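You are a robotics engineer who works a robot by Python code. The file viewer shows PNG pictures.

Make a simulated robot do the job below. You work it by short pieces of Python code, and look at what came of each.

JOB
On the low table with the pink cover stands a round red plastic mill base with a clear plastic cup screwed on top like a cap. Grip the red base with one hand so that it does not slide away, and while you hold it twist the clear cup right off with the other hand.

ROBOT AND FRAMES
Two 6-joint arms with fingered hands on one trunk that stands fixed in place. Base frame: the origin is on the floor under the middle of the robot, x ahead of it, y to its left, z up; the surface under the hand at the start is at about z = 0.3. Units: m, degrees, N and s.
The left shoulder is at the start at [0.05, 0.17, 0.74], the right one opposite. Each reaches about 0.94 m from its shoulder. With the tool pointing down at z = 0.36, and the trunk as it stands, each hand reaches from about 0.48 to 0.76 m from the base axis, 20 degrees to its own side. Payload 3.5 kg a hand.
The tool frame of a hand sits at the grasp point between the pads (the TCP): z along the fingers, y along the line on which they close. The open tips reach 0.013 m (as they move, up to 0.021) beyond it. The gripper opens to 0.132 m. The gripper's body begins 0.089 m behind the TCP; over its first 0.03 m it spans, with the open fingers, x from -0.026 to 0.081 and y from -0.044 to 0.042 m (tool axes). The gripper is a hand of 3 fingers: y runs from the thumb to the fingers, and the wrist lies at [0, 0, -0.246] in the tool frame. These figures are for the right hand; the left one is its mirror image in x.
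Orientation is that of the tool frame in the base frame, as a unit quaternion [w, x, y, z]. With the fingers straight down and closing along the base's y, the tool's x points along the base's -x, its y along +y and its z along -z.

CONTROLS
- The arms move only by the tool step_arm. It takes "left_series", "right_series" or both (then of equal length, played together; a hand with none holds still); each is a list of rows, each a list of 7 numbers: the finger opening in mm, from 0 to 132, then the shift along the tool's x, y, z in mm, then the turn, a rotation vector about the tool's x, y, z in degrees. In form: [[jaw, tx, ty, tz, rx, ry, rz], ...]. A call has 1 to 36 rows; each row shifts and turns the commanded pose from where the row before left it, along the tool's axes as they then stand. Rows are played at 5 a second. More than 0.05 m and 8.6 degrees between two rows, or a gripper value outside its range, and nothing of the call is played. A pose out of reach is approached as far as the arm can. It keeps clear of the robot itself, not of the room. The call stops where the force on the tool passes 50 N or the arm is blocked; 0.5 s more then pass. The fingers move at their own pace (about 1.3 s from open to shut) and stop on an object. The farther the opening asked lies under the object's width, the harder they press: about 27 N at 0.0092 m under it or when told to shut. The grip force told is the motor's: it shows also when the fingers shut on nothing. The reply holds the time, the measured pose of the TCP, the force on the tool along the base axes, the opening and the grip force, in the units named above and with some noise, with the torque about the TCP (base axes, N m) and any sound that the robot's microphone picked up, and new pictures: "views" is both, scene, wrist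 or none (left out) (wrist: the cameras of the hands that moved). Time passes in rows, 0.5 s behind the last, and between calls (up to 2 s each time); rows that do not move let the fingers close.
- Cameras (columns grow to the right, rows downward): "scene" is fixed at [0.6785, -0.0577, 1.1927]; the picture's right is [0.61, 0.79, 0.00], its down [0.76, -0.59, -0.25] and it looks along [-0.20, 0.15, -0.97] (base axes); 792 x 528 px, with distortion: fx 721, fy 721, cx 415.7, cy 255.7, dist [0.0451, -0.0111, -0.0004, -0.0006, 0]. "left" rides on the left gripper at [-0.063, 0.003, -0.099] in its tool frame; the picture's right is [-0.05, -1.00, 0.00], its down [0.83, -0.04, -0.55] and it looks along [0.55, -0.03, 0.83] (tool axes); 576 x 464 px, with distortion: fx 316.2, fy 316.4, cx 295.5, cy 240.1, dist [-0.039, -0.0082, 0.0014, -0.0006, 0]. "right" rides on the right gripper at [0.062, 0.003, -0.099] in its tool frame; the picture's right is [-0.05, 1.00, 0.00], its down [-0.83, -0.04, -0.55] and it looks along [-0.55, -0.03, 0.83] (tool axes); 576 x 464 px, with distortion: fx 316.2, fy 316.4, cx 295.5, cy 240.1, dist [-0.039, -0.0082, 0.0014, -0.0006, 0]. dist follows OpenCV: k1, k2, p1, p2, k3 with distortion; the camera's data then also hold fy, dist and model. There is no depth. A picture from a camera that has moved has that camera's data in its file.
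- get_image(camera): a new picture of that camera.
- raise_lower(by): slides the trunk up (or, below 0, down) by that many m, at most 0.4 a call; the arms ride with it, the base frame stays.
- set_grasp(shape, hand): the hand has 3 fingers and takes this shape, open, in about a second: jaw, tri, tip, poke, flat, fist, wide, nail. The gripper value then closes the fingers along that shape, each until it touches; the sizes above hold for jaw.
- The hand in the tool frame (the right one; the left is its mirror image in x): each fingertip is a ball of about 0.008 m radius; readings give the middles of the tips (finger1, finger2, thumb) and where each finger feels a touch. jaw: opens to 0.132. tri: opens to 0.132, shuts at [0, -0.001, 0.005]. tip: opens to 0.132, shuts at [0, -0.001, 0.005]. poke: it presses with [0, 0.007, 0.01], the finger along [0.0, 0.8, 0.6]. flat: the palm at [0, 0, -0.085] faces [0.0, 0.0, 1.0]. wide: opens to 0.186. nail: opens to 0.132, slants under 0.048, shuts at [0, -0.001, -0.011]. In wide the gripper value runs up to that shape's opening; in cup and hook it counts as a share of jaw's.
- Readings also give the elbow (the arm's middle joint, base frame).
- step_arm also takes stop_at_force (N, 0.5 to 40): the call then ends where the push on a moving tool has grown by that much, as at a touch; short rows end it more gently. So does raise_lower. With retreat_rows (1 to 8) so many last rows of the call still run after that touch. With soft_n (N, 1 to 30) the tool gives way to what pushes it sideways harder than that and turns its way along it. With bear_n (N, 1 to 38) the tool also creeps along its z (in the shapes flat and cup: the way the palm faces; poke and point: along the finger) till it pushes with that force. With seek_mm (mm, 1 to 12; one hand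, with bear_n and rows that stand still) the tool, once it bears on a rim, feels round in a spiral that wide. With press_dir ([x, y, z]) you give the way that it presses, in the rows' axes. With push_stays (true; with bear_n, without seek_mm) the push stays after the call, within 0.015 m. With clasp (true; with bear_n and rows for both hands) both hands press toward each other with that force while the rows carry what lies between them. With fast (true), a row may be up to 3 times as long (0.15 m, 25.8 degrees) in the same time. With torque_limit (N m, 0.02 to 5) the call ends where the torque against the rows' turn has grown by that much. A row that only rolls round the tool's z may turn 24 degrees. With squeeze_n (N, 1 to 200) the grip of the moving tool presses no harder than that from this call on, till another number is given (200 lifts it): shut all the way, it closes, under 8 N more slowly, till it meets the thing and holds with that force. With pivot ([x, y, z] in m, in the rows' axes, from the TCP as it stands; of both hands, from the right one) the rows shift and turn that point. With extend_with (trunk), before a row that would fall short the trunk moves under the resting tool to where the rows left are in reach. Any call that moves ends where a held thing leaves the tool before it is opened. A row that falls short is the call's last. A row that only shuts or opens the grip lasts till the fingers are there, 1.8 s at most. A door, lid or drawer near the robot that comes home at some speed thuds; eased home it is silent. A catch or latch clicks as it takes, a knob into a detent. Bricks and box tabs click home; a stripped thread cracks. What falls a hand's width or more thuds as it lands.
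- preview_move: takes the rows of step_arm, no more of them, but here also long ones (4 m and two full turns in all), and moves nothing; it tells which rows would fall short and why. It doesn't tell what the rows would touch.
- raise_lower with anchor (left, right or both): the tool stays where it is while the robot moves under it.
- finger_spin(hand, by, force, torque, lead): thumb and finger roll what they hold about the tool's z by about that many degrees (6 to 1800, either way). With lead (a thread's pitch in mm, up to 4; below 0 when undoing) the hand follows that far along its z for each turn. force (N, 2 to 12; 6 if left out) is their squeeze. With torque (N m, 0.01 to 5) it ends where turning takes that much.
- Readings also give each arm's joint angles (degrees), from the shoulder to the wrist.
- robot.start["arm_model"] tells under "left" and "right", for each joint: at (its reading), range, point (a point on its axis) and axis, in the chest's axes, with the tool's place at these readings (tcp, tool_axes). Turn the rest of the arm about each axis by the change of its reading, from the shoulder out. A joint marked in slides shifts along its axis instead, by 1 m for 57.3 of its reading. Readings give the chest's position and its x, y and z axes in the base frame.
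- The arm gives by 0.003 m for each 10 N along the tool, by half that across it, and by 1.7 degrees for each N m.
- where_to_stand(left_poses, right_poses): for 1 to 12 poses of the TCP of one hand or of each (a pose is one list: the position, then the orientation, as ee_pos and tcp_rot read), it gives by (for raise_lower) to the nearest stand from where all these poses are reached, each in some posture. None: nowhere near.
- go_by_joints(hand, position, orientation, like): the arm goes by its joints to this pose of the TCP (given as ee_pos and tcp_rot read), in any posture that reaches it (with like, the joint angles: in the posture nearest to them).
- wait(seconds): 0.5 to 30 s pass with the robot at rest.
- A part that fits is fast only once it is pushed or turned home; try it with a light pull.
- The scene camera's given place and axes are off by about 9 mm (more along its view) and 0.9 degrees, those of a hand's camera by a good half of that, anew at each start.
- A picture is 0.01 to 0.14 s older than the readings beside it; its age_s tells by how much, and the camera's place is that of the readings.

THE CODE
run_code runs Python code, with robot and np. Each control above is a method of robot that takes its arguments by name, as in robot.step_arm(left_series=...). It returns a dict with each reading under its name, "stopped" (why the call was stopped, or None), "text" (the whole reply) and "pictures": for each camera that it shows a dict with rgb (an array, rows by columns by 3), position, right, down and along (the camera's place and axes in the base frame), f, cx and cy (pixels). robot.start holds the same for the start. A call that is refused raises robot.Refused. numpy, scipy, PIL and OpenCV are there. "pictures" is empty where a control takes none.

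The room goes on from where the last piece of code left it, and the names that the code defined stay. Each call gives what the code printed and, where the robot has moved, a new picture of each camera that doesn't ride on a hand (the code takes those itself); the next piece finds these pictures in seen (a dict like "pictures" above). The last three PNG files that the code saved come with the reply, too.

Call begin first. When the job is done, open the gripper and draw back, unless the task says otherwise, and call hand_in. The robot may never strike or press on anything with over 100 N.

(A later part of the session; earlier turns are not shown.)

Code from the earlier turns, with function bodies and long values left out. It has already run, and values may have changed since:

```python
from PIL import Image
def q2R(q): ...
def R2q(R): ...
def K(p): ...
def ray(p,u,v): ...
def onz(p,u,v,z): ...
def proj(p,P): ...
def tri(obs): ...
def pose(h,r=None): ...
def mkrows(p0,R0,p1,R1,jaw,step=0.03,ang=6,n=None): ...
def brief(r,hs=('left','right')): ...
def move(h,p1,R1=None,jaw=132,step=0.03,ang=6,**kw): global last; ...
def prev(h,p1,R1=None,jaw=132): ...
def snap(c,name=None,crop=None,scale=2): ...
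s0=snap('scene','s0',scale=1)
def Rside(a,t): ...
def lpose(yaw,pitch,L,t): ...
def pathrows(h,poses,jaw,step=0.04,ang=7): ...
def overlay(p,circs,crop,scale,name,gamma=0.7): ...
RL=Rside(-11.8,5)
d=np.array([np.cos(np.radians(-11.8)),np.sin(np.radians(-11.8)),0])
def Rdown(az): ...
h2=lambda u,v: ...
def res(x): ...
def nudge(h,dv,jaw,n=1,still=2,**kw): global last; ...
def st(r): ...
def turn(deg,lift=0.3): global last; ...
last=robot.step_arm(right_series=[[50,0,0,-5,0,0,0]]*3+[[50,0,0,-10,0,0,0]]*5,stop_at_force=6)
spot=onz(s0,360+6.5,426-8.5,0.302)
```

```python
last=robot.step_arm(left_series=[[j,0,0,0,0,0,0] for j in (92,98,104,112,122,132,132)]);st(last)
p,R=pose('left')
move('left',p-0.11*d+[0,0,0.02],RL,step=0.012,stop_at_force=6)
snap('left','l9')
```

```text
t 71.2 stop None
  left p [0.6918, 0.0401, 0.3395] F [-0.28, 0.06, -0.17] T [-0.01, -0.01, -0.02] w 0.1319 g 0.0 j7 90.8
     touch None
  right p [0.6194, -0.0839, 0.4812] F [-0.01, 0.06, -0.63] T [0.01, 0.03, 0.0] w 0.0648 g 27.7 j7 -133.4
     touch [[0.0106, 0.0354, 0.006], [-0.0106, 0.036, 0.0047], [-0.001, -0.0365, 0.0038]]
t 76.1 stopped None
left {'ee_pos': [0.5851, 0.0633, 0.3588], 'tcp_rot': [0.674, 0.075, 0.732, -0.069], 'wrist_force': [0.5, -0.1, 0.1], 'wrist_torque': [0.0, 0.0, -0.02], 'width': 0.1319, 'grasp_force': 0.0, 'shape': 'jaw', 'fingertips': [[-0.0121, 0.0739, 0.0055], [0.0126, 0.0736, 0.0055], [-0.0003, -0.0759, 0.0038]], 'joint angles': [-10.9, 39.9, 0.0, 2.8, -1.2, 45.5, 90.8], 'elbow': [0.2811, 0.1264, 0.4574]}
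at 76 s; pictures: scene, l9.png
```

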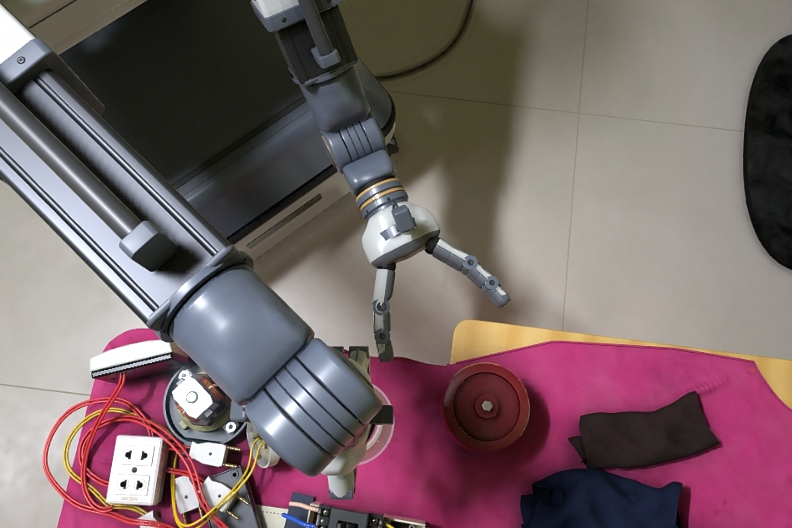

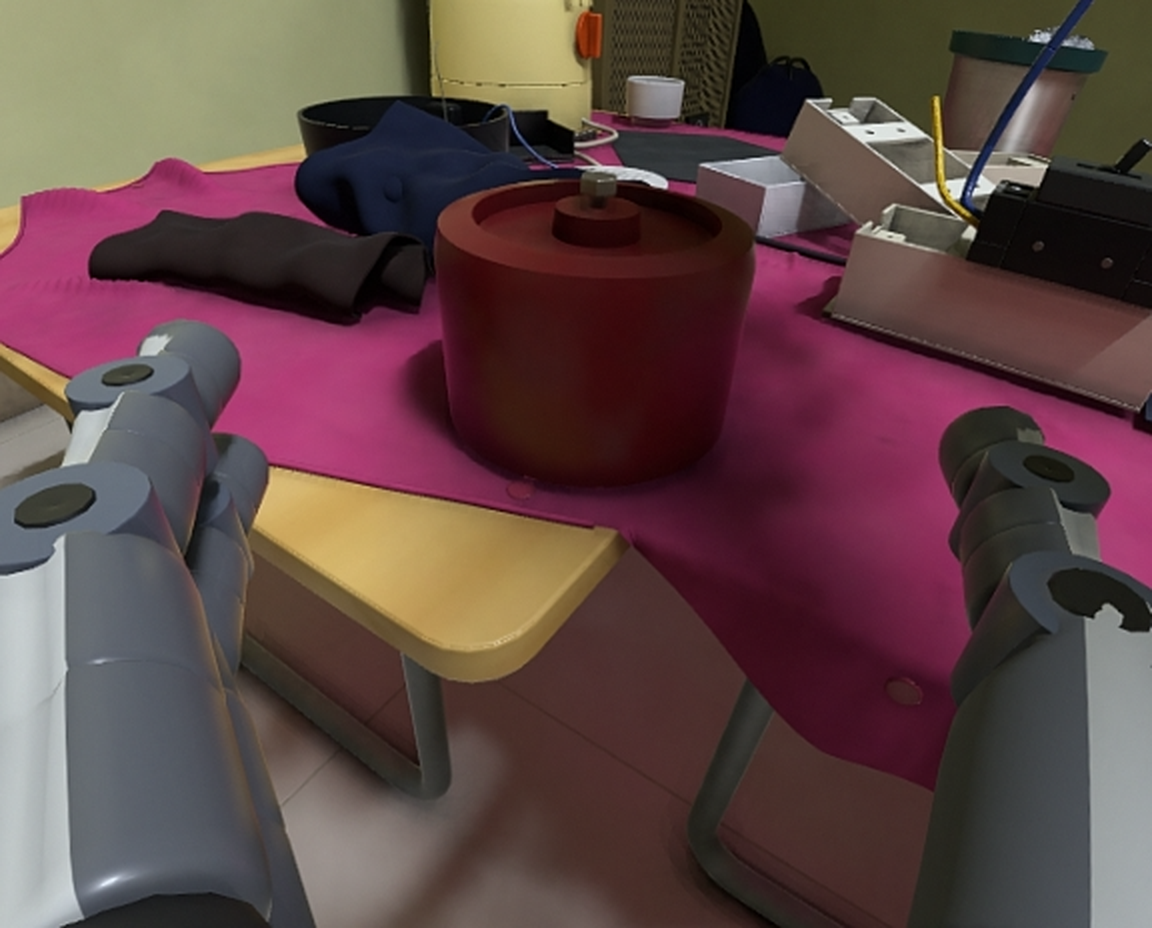

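```python
wps=[lpose(-11.8,42.5,0.44,8),lpose(-4,43,0.44,9),lpose(3,44,0.44,10)]
last=robot.step_arm(left_series=pathrows('left',wps,132,0.02,4));brief(last,('left',))
move('right',[0.621,-0.085,0.365],Rdown(232),jaw=50,step=0.015,stop_at_force=4)
snap('right','rg')
```

```text
t 78.5 stopped None
left {'ee_pos': [0.6007, 0.1982, 0.3807], 'tcp_rot': [0.642, -0.019, 0.767, 0.014], 'wrist_force': [1.2, -0.2, -0.2], 'wrist_torque': [0.03, -0.01, 0.01], 'width': 0.1319, 'grasp_force': 0.1, 'shape': 'jaw', 'fingertips': [[-0.0121, 0.0739, 0.0055], [0.0126, 0.0736, 0.0055], [-0.0003, -0.0759, 0.0038]], 'joint angles': [3.0, 44.4, 0.0, 1.2, -0.4, 35.5, 90.4], 'elbow': [0.288, 0.1813, 0.4969]}
t 83.5 stopped None
right {'ee_pos': [0.6193, -0.0853, 0.3637], 'tcp_rot': [0.0, -0.438, 0.899, 0.0], 'wrist_force': [0.5, -0.4, -1.6], 'wrist_torque': [-0.02, -0.01, -0.01], 'width': 0.0651, 'grasp_force': 27.5, 'shape': 'jaw', 'fingertips': [[0.012, 0.0391, 0.0048], [-0.0121, 0.0415, 0.0046], [0.0011, -0.042, 0.0038]], 'touch': [[0.0097, 0.0348, 0.0061], [-0.0111, 0.036, 0.0052], [-0.0014, -0.0376, 0.0051]], 'joint angles': [-8.3, 77.4, 0.0, 9.7, 0.1, -77.5, -133.7], 'elbow': [0.522, -0.1022, 0.6326]}
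at 84 s; pictures: scene, rg.png
```

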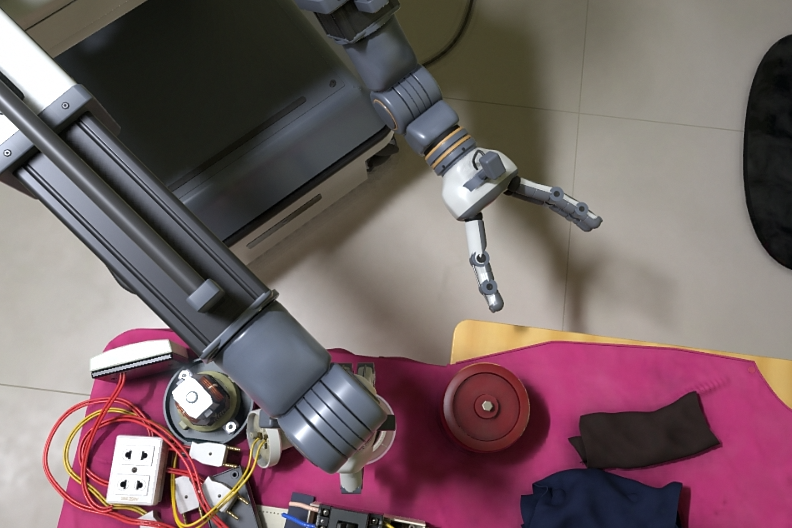

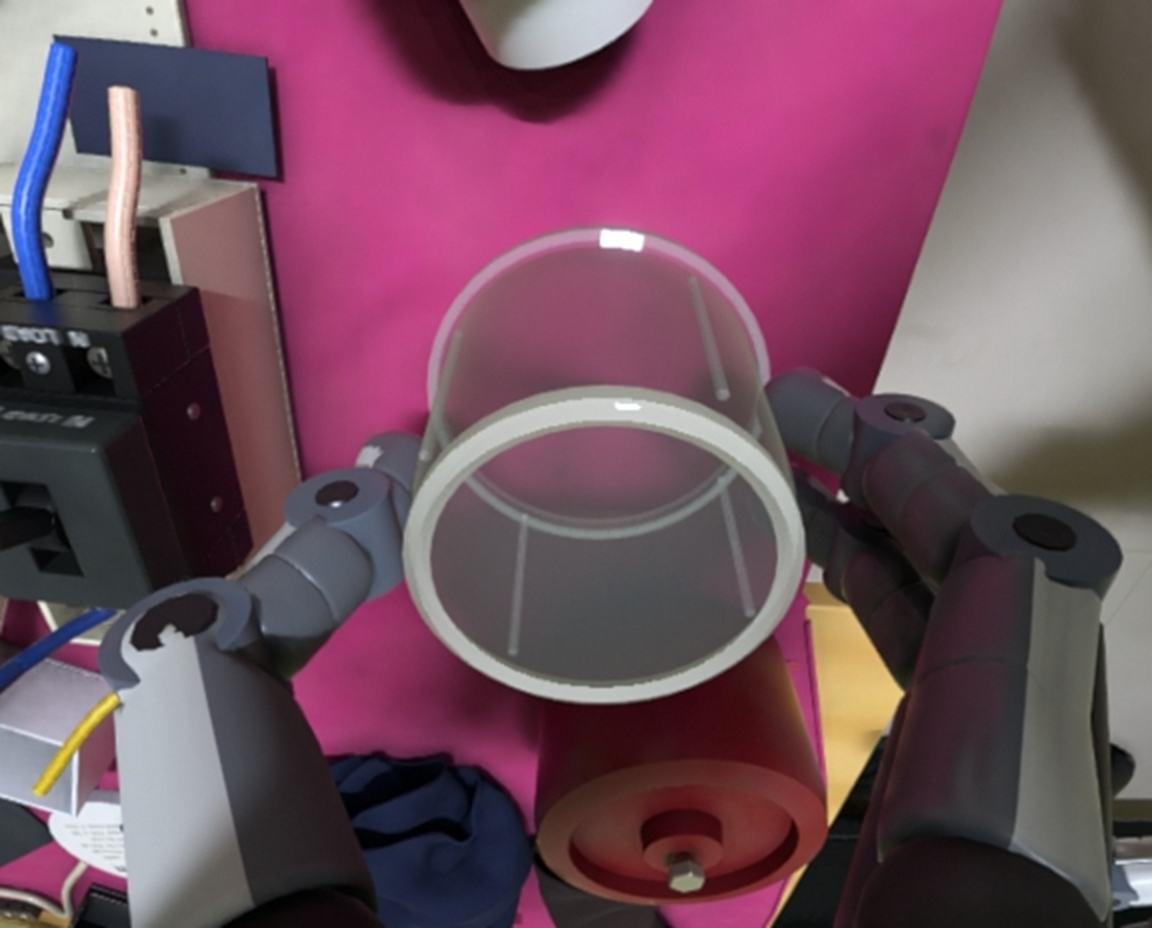

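```python
last=robot.step_arm(right_series=[[50,0,0,4,0,0,0]]*4+[[50,0,0,1.2,0,0,0]]*20,stop_at_force=3);st(last)
last=robot.wait(seconds=0.6);st(last)
snap('right','rg')
```

```text
t 86.7 stop stopped in row 13 (right hand): the force on the tool changed by as much as was asked; the commanded pose now lies on the row's line, as far along as the tool got
  left p [0.6006, 0.1979, 0.3807] F [0.3, 0.4, -0.8] T [-0.01, 0.0, 0.01] w 0.1319 g 0.0 j7 90.2
     touch None
  right p [0.6195, -0.0873, 0.3406] F [-1.3, -0.6, 1.6] T [0.04, -0.01, 0.03] w 0.0651 g 26.7 j7 -133.8
     touch [[0.0098, 0.0355, 0.0062], [-0.0113, 0.0358, 0.0054], [-0.0014, -0.0379, 0.004]]
t 87.3 stop None
  left p [0.6006, 0.1979, 0.3808] F [0.0, -0.08, 0.29] T [0.02, 0.0, -0.01] w 0.1319 g 0.1 j7 90.2
     touch None
  right p [0.6195, -0.0872, 0.3406] F [-0.61, -0.57, 0.66] T [0.03, 0.01, -0.03] w 0.0651 g 26.8 j7 -133.8
     touch [[0.0106, 0.0355, 0.0056], [-0.0105, 0.0357, 0.0051], [-0.0017, -0.0366, 0.0051]]
at 87 s; pictures: scene, rg.png
```

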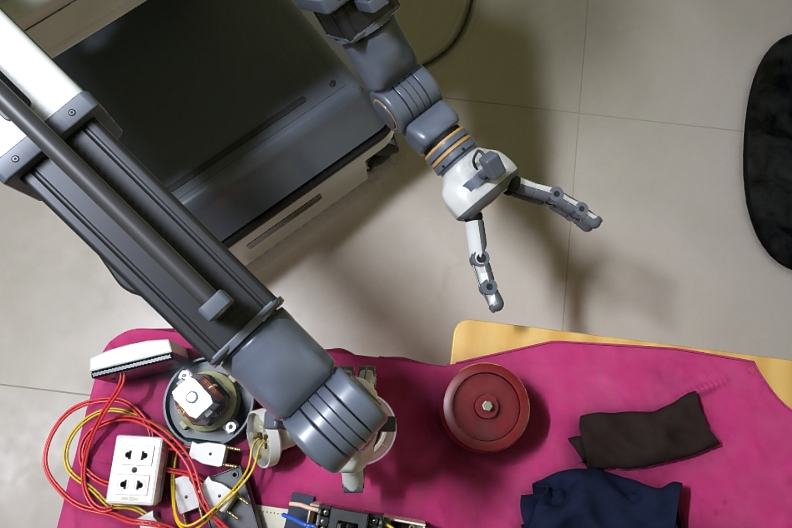

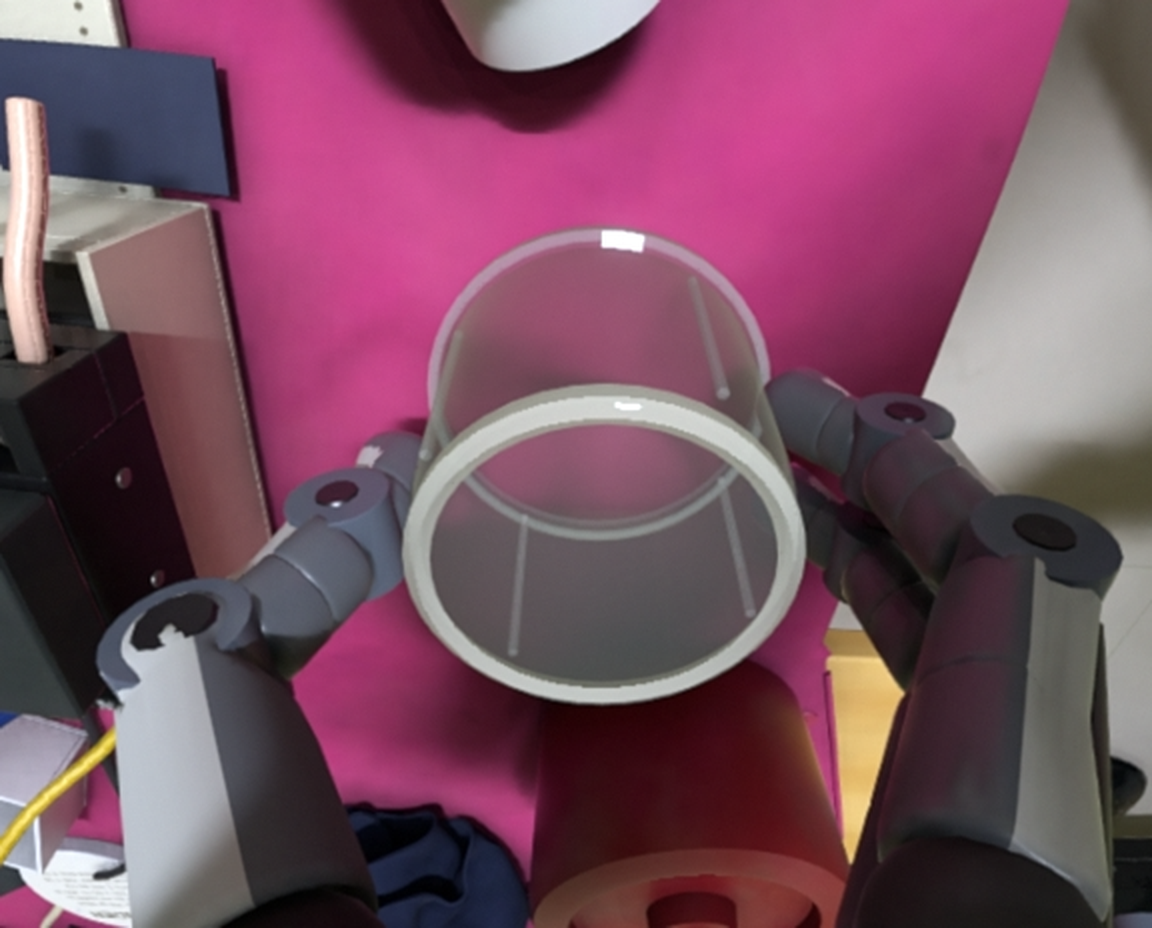

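```python
last=robot.step_arm(right_series=[[j,0,0,0,0,0,0] for j in (66,72,78,84,88,88,88)]);st(last)
snap('right','rg')
last=robot.step_arm(right_series=[[88,0,0,-8,0,0,0]]*8,stop_at_force=4);st(last)
if not last['stopped']:
    last=robot.step_arm(right_series=[[j,0,0,-22,0,0,0] for j in (100,115,132,132,132,132)]);st(last)
snap('right','rh')
```

```text
t 89.6 stop None
  left p [0.6006, 0.1979, 0.3807] F [-0.03, -0.16, -0.09] T [-0.05, -0.02, 0.02] w 0.1319 g 0.1 j7 90.2
     touch None
  right p [0.6196, -0.0872, 0.3402] F [-0.44, -0.17, 0.25] T [-0.01, -0.01, -0.01] w 0.0852 g 0.1 j7 -133.7
     touch None
t 92.5 stop None
  left p [0.6006, 0.1979, 0.3807] F [-0.6, 0.0, -0.9] T [0.04, -0.01, 0.01] w 0.1319 g 0.0 j7 90.2
     touch None
  right p [0.6193, -0.0865, 0.4047] F [-0.6, 0.2, 0.1] T [0.03, 0.02, 0.02] w 0.0853 g 0.0 j7 -133.7
     touch None
t 94.2 stop None
  left p [0.6006, 0.1979, 0.3807] F [-0.2, -0.7, -0.4] T [0.02, -0.02, 0.02] w 0.1319 g 0.1 j7 90.2
     touch None
  right p [0.6204, -0.0871, 0.5351] F [0.2, -0.4, 0.4] T [0.03, -0.04, -0.01] w 0.1321 g 0.0 j7 -133.8
     touch None
at 94 s; pictures: scene, rg.png, rh.png
```

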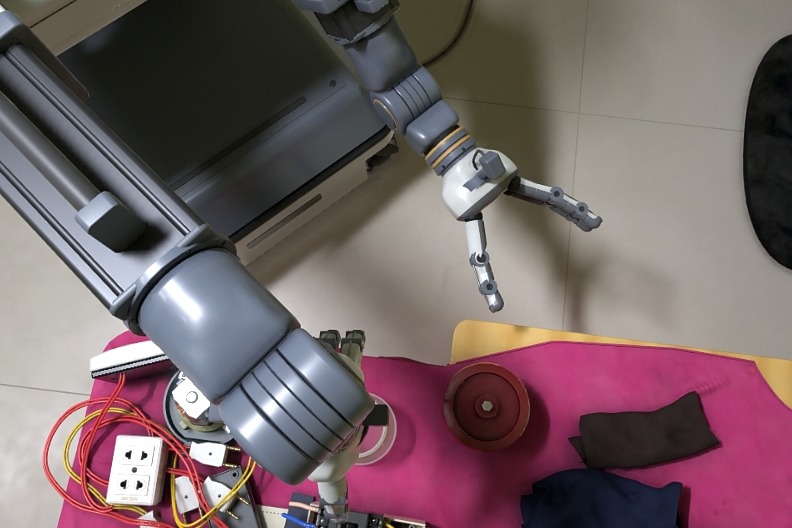

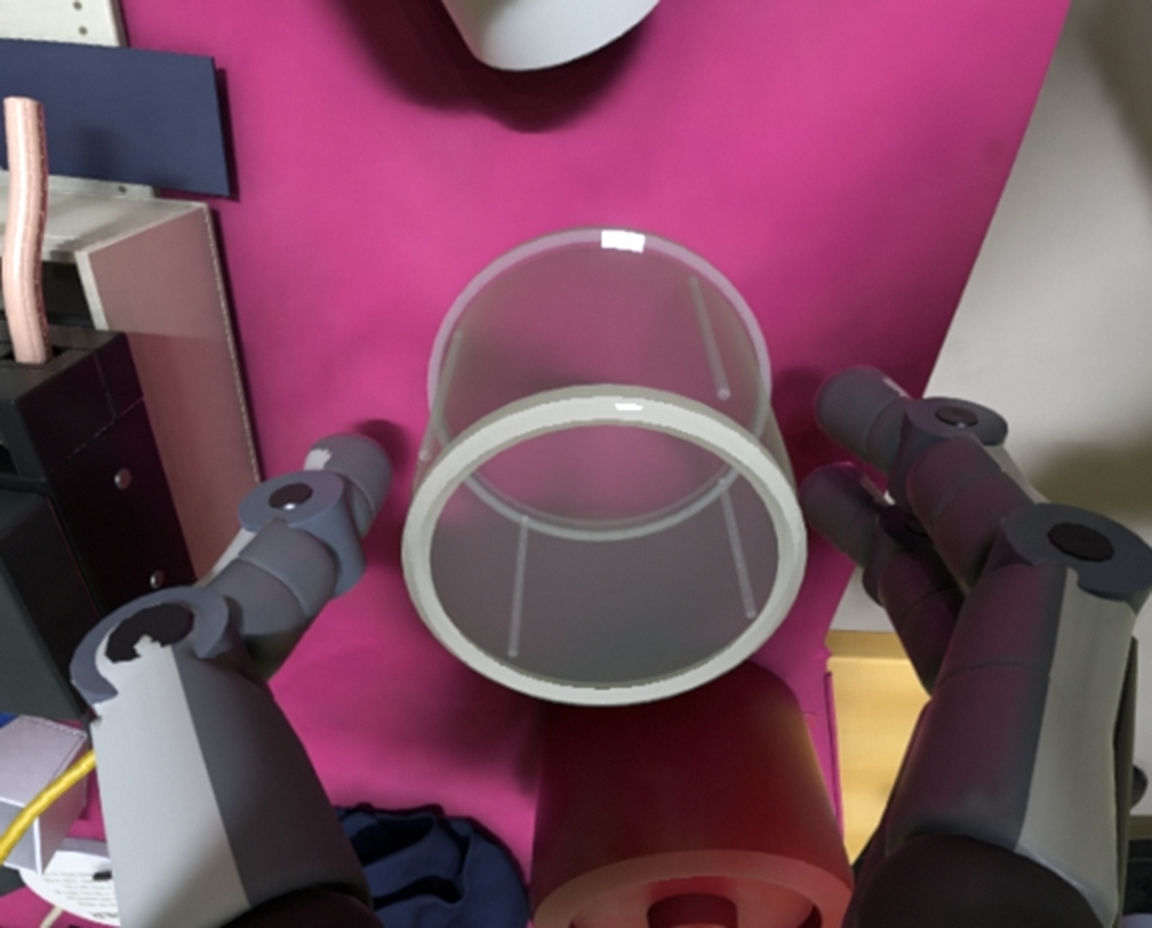

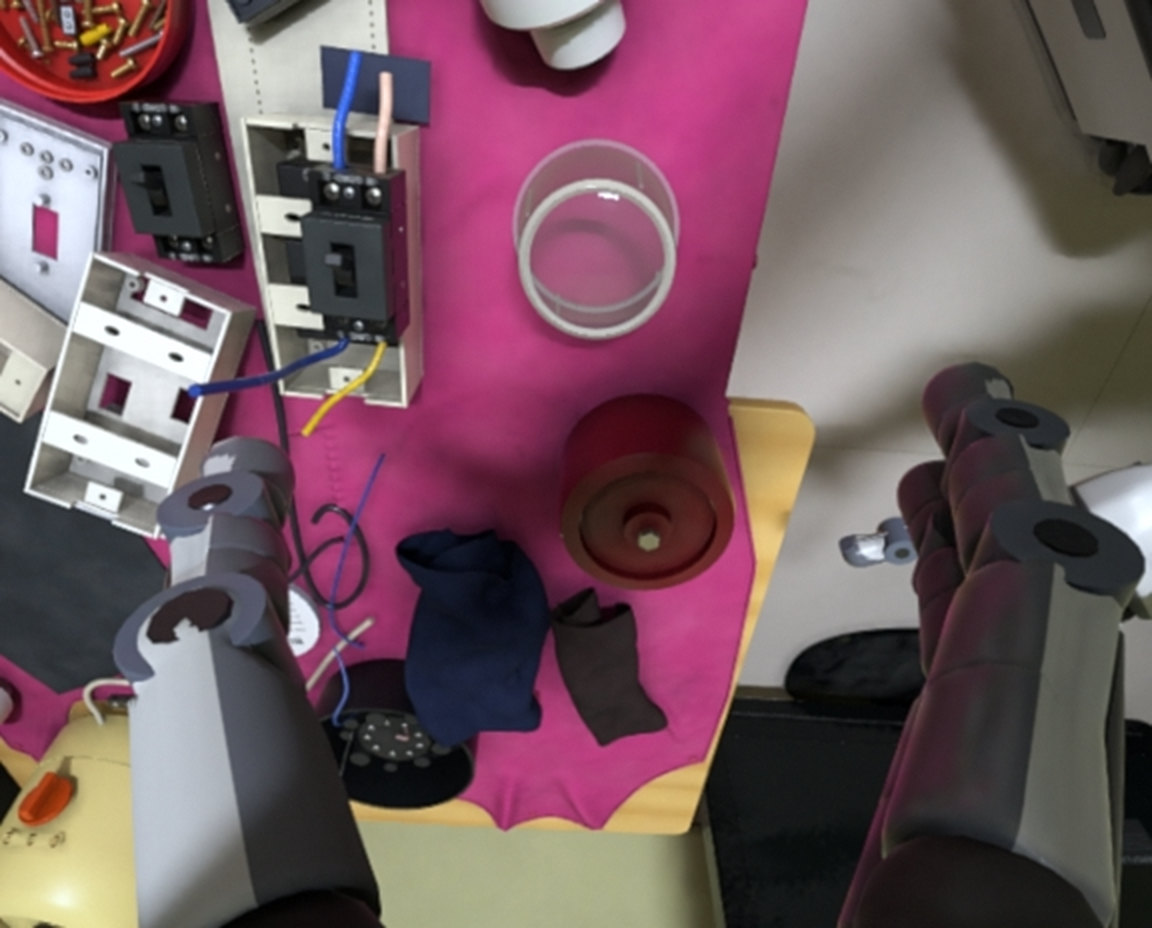

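```python
move('right',[0.5157,-0.1779,0.5511],Rdown(180),step=0.025)
last=robot.wait(seconds=1.5)
s1=snap('scene','s1',scale=1)
Image.fromarray(np.vstack([s0['rgb'][290:],s1['rgb'][290:]])).resize((1386,833),Image.LANCZOS).save('cmp.png')
snap('right','ri')
```

```text
t 96.6 stopped None
right {'ee_pos': [0.5156, -0.1763, 0.5514], 'tcp_rot': [0.002, -0.002, 1.0, 0.002], 'wrist_force': [-0.7, 0.7, 0.3], 'wrist_torque': [-0.01, -0.01, -0.05], 'width': 0.1321, 'grasp_force': 0.0, 'shape': 'jaw', 'fingertips': [[0.0116, 0.0735, 0.0052], [-0.0117, 0.0729, 0.005], [0.0001, -0.0756, 0.004]], 'joint angles': [0.9, 97.3, 0.0, 2.8, 0.2, -97.0, -91.1], 'elbow': [0.4175, -0.1759, 0.7854]}
at 98 s; pictures: scene, s1.png, cmp.png, ri.png
```

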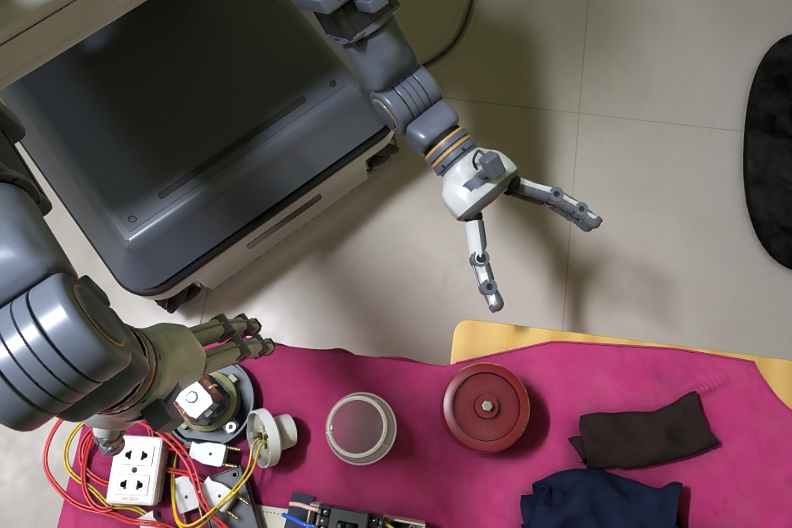

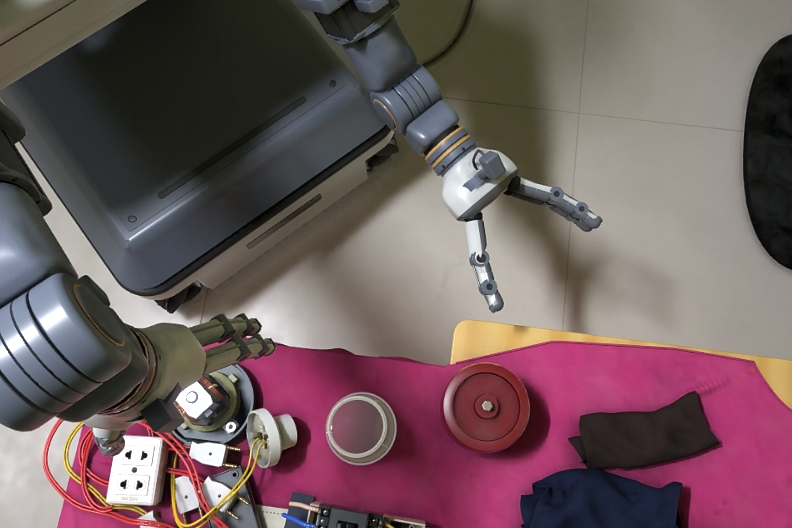

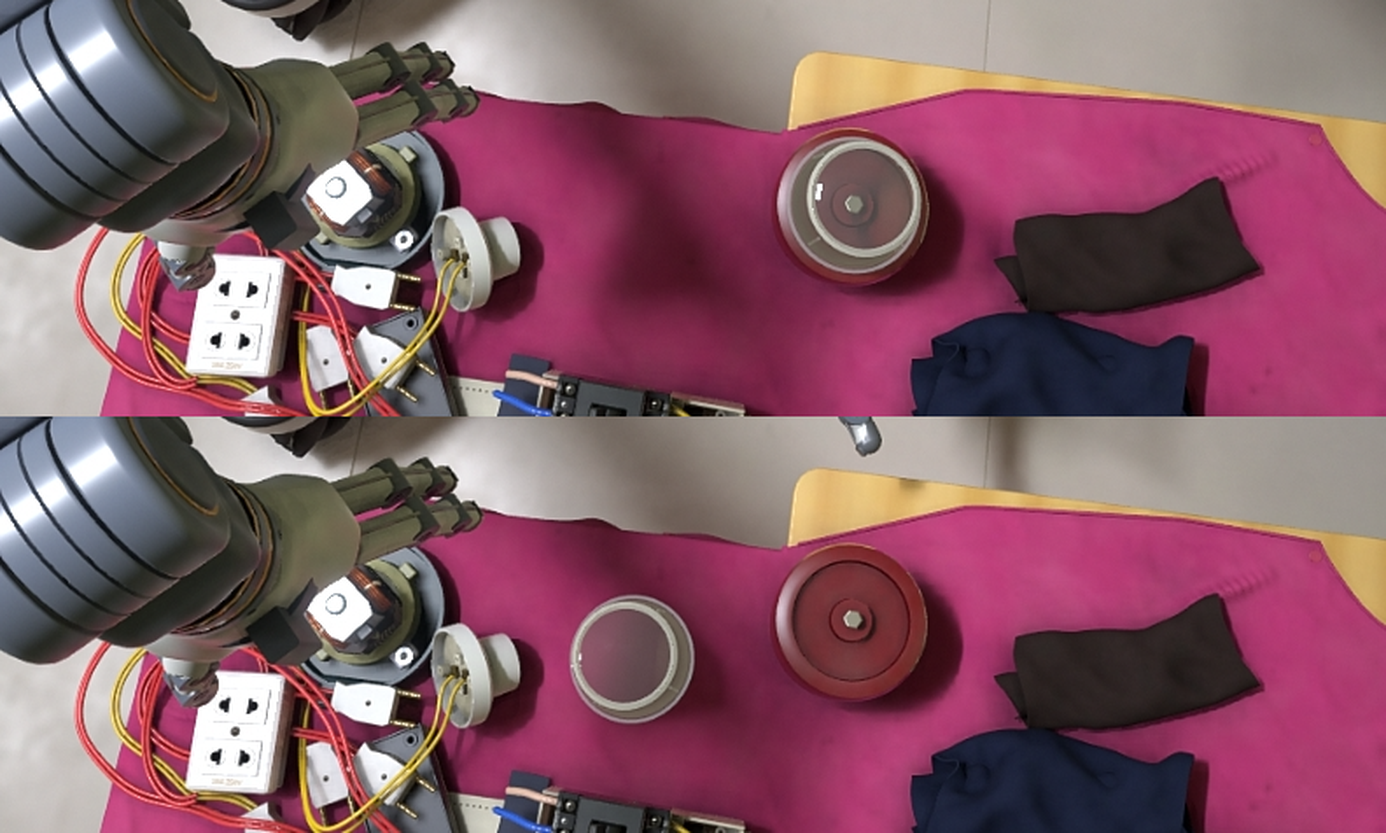

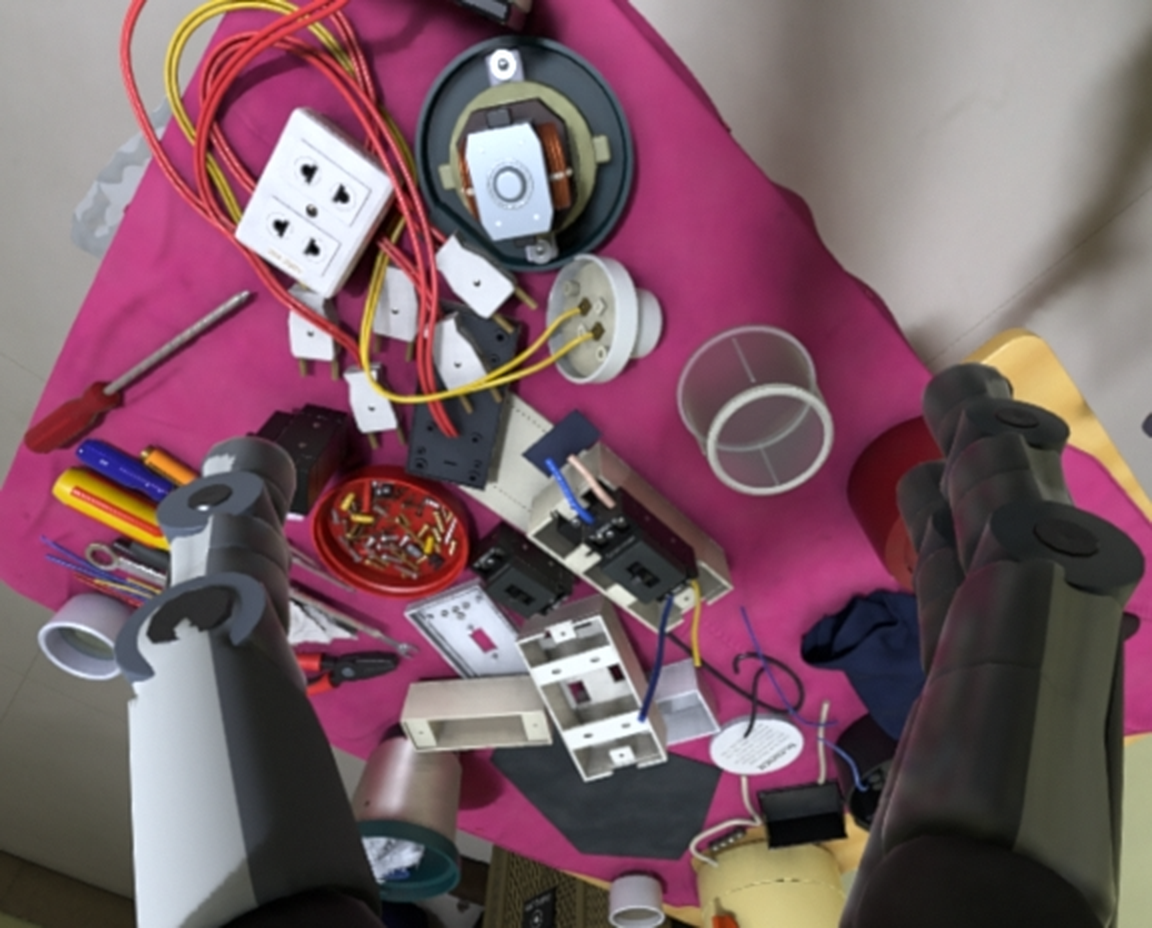

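Request:
hand_in()

```text
Handed in.
```

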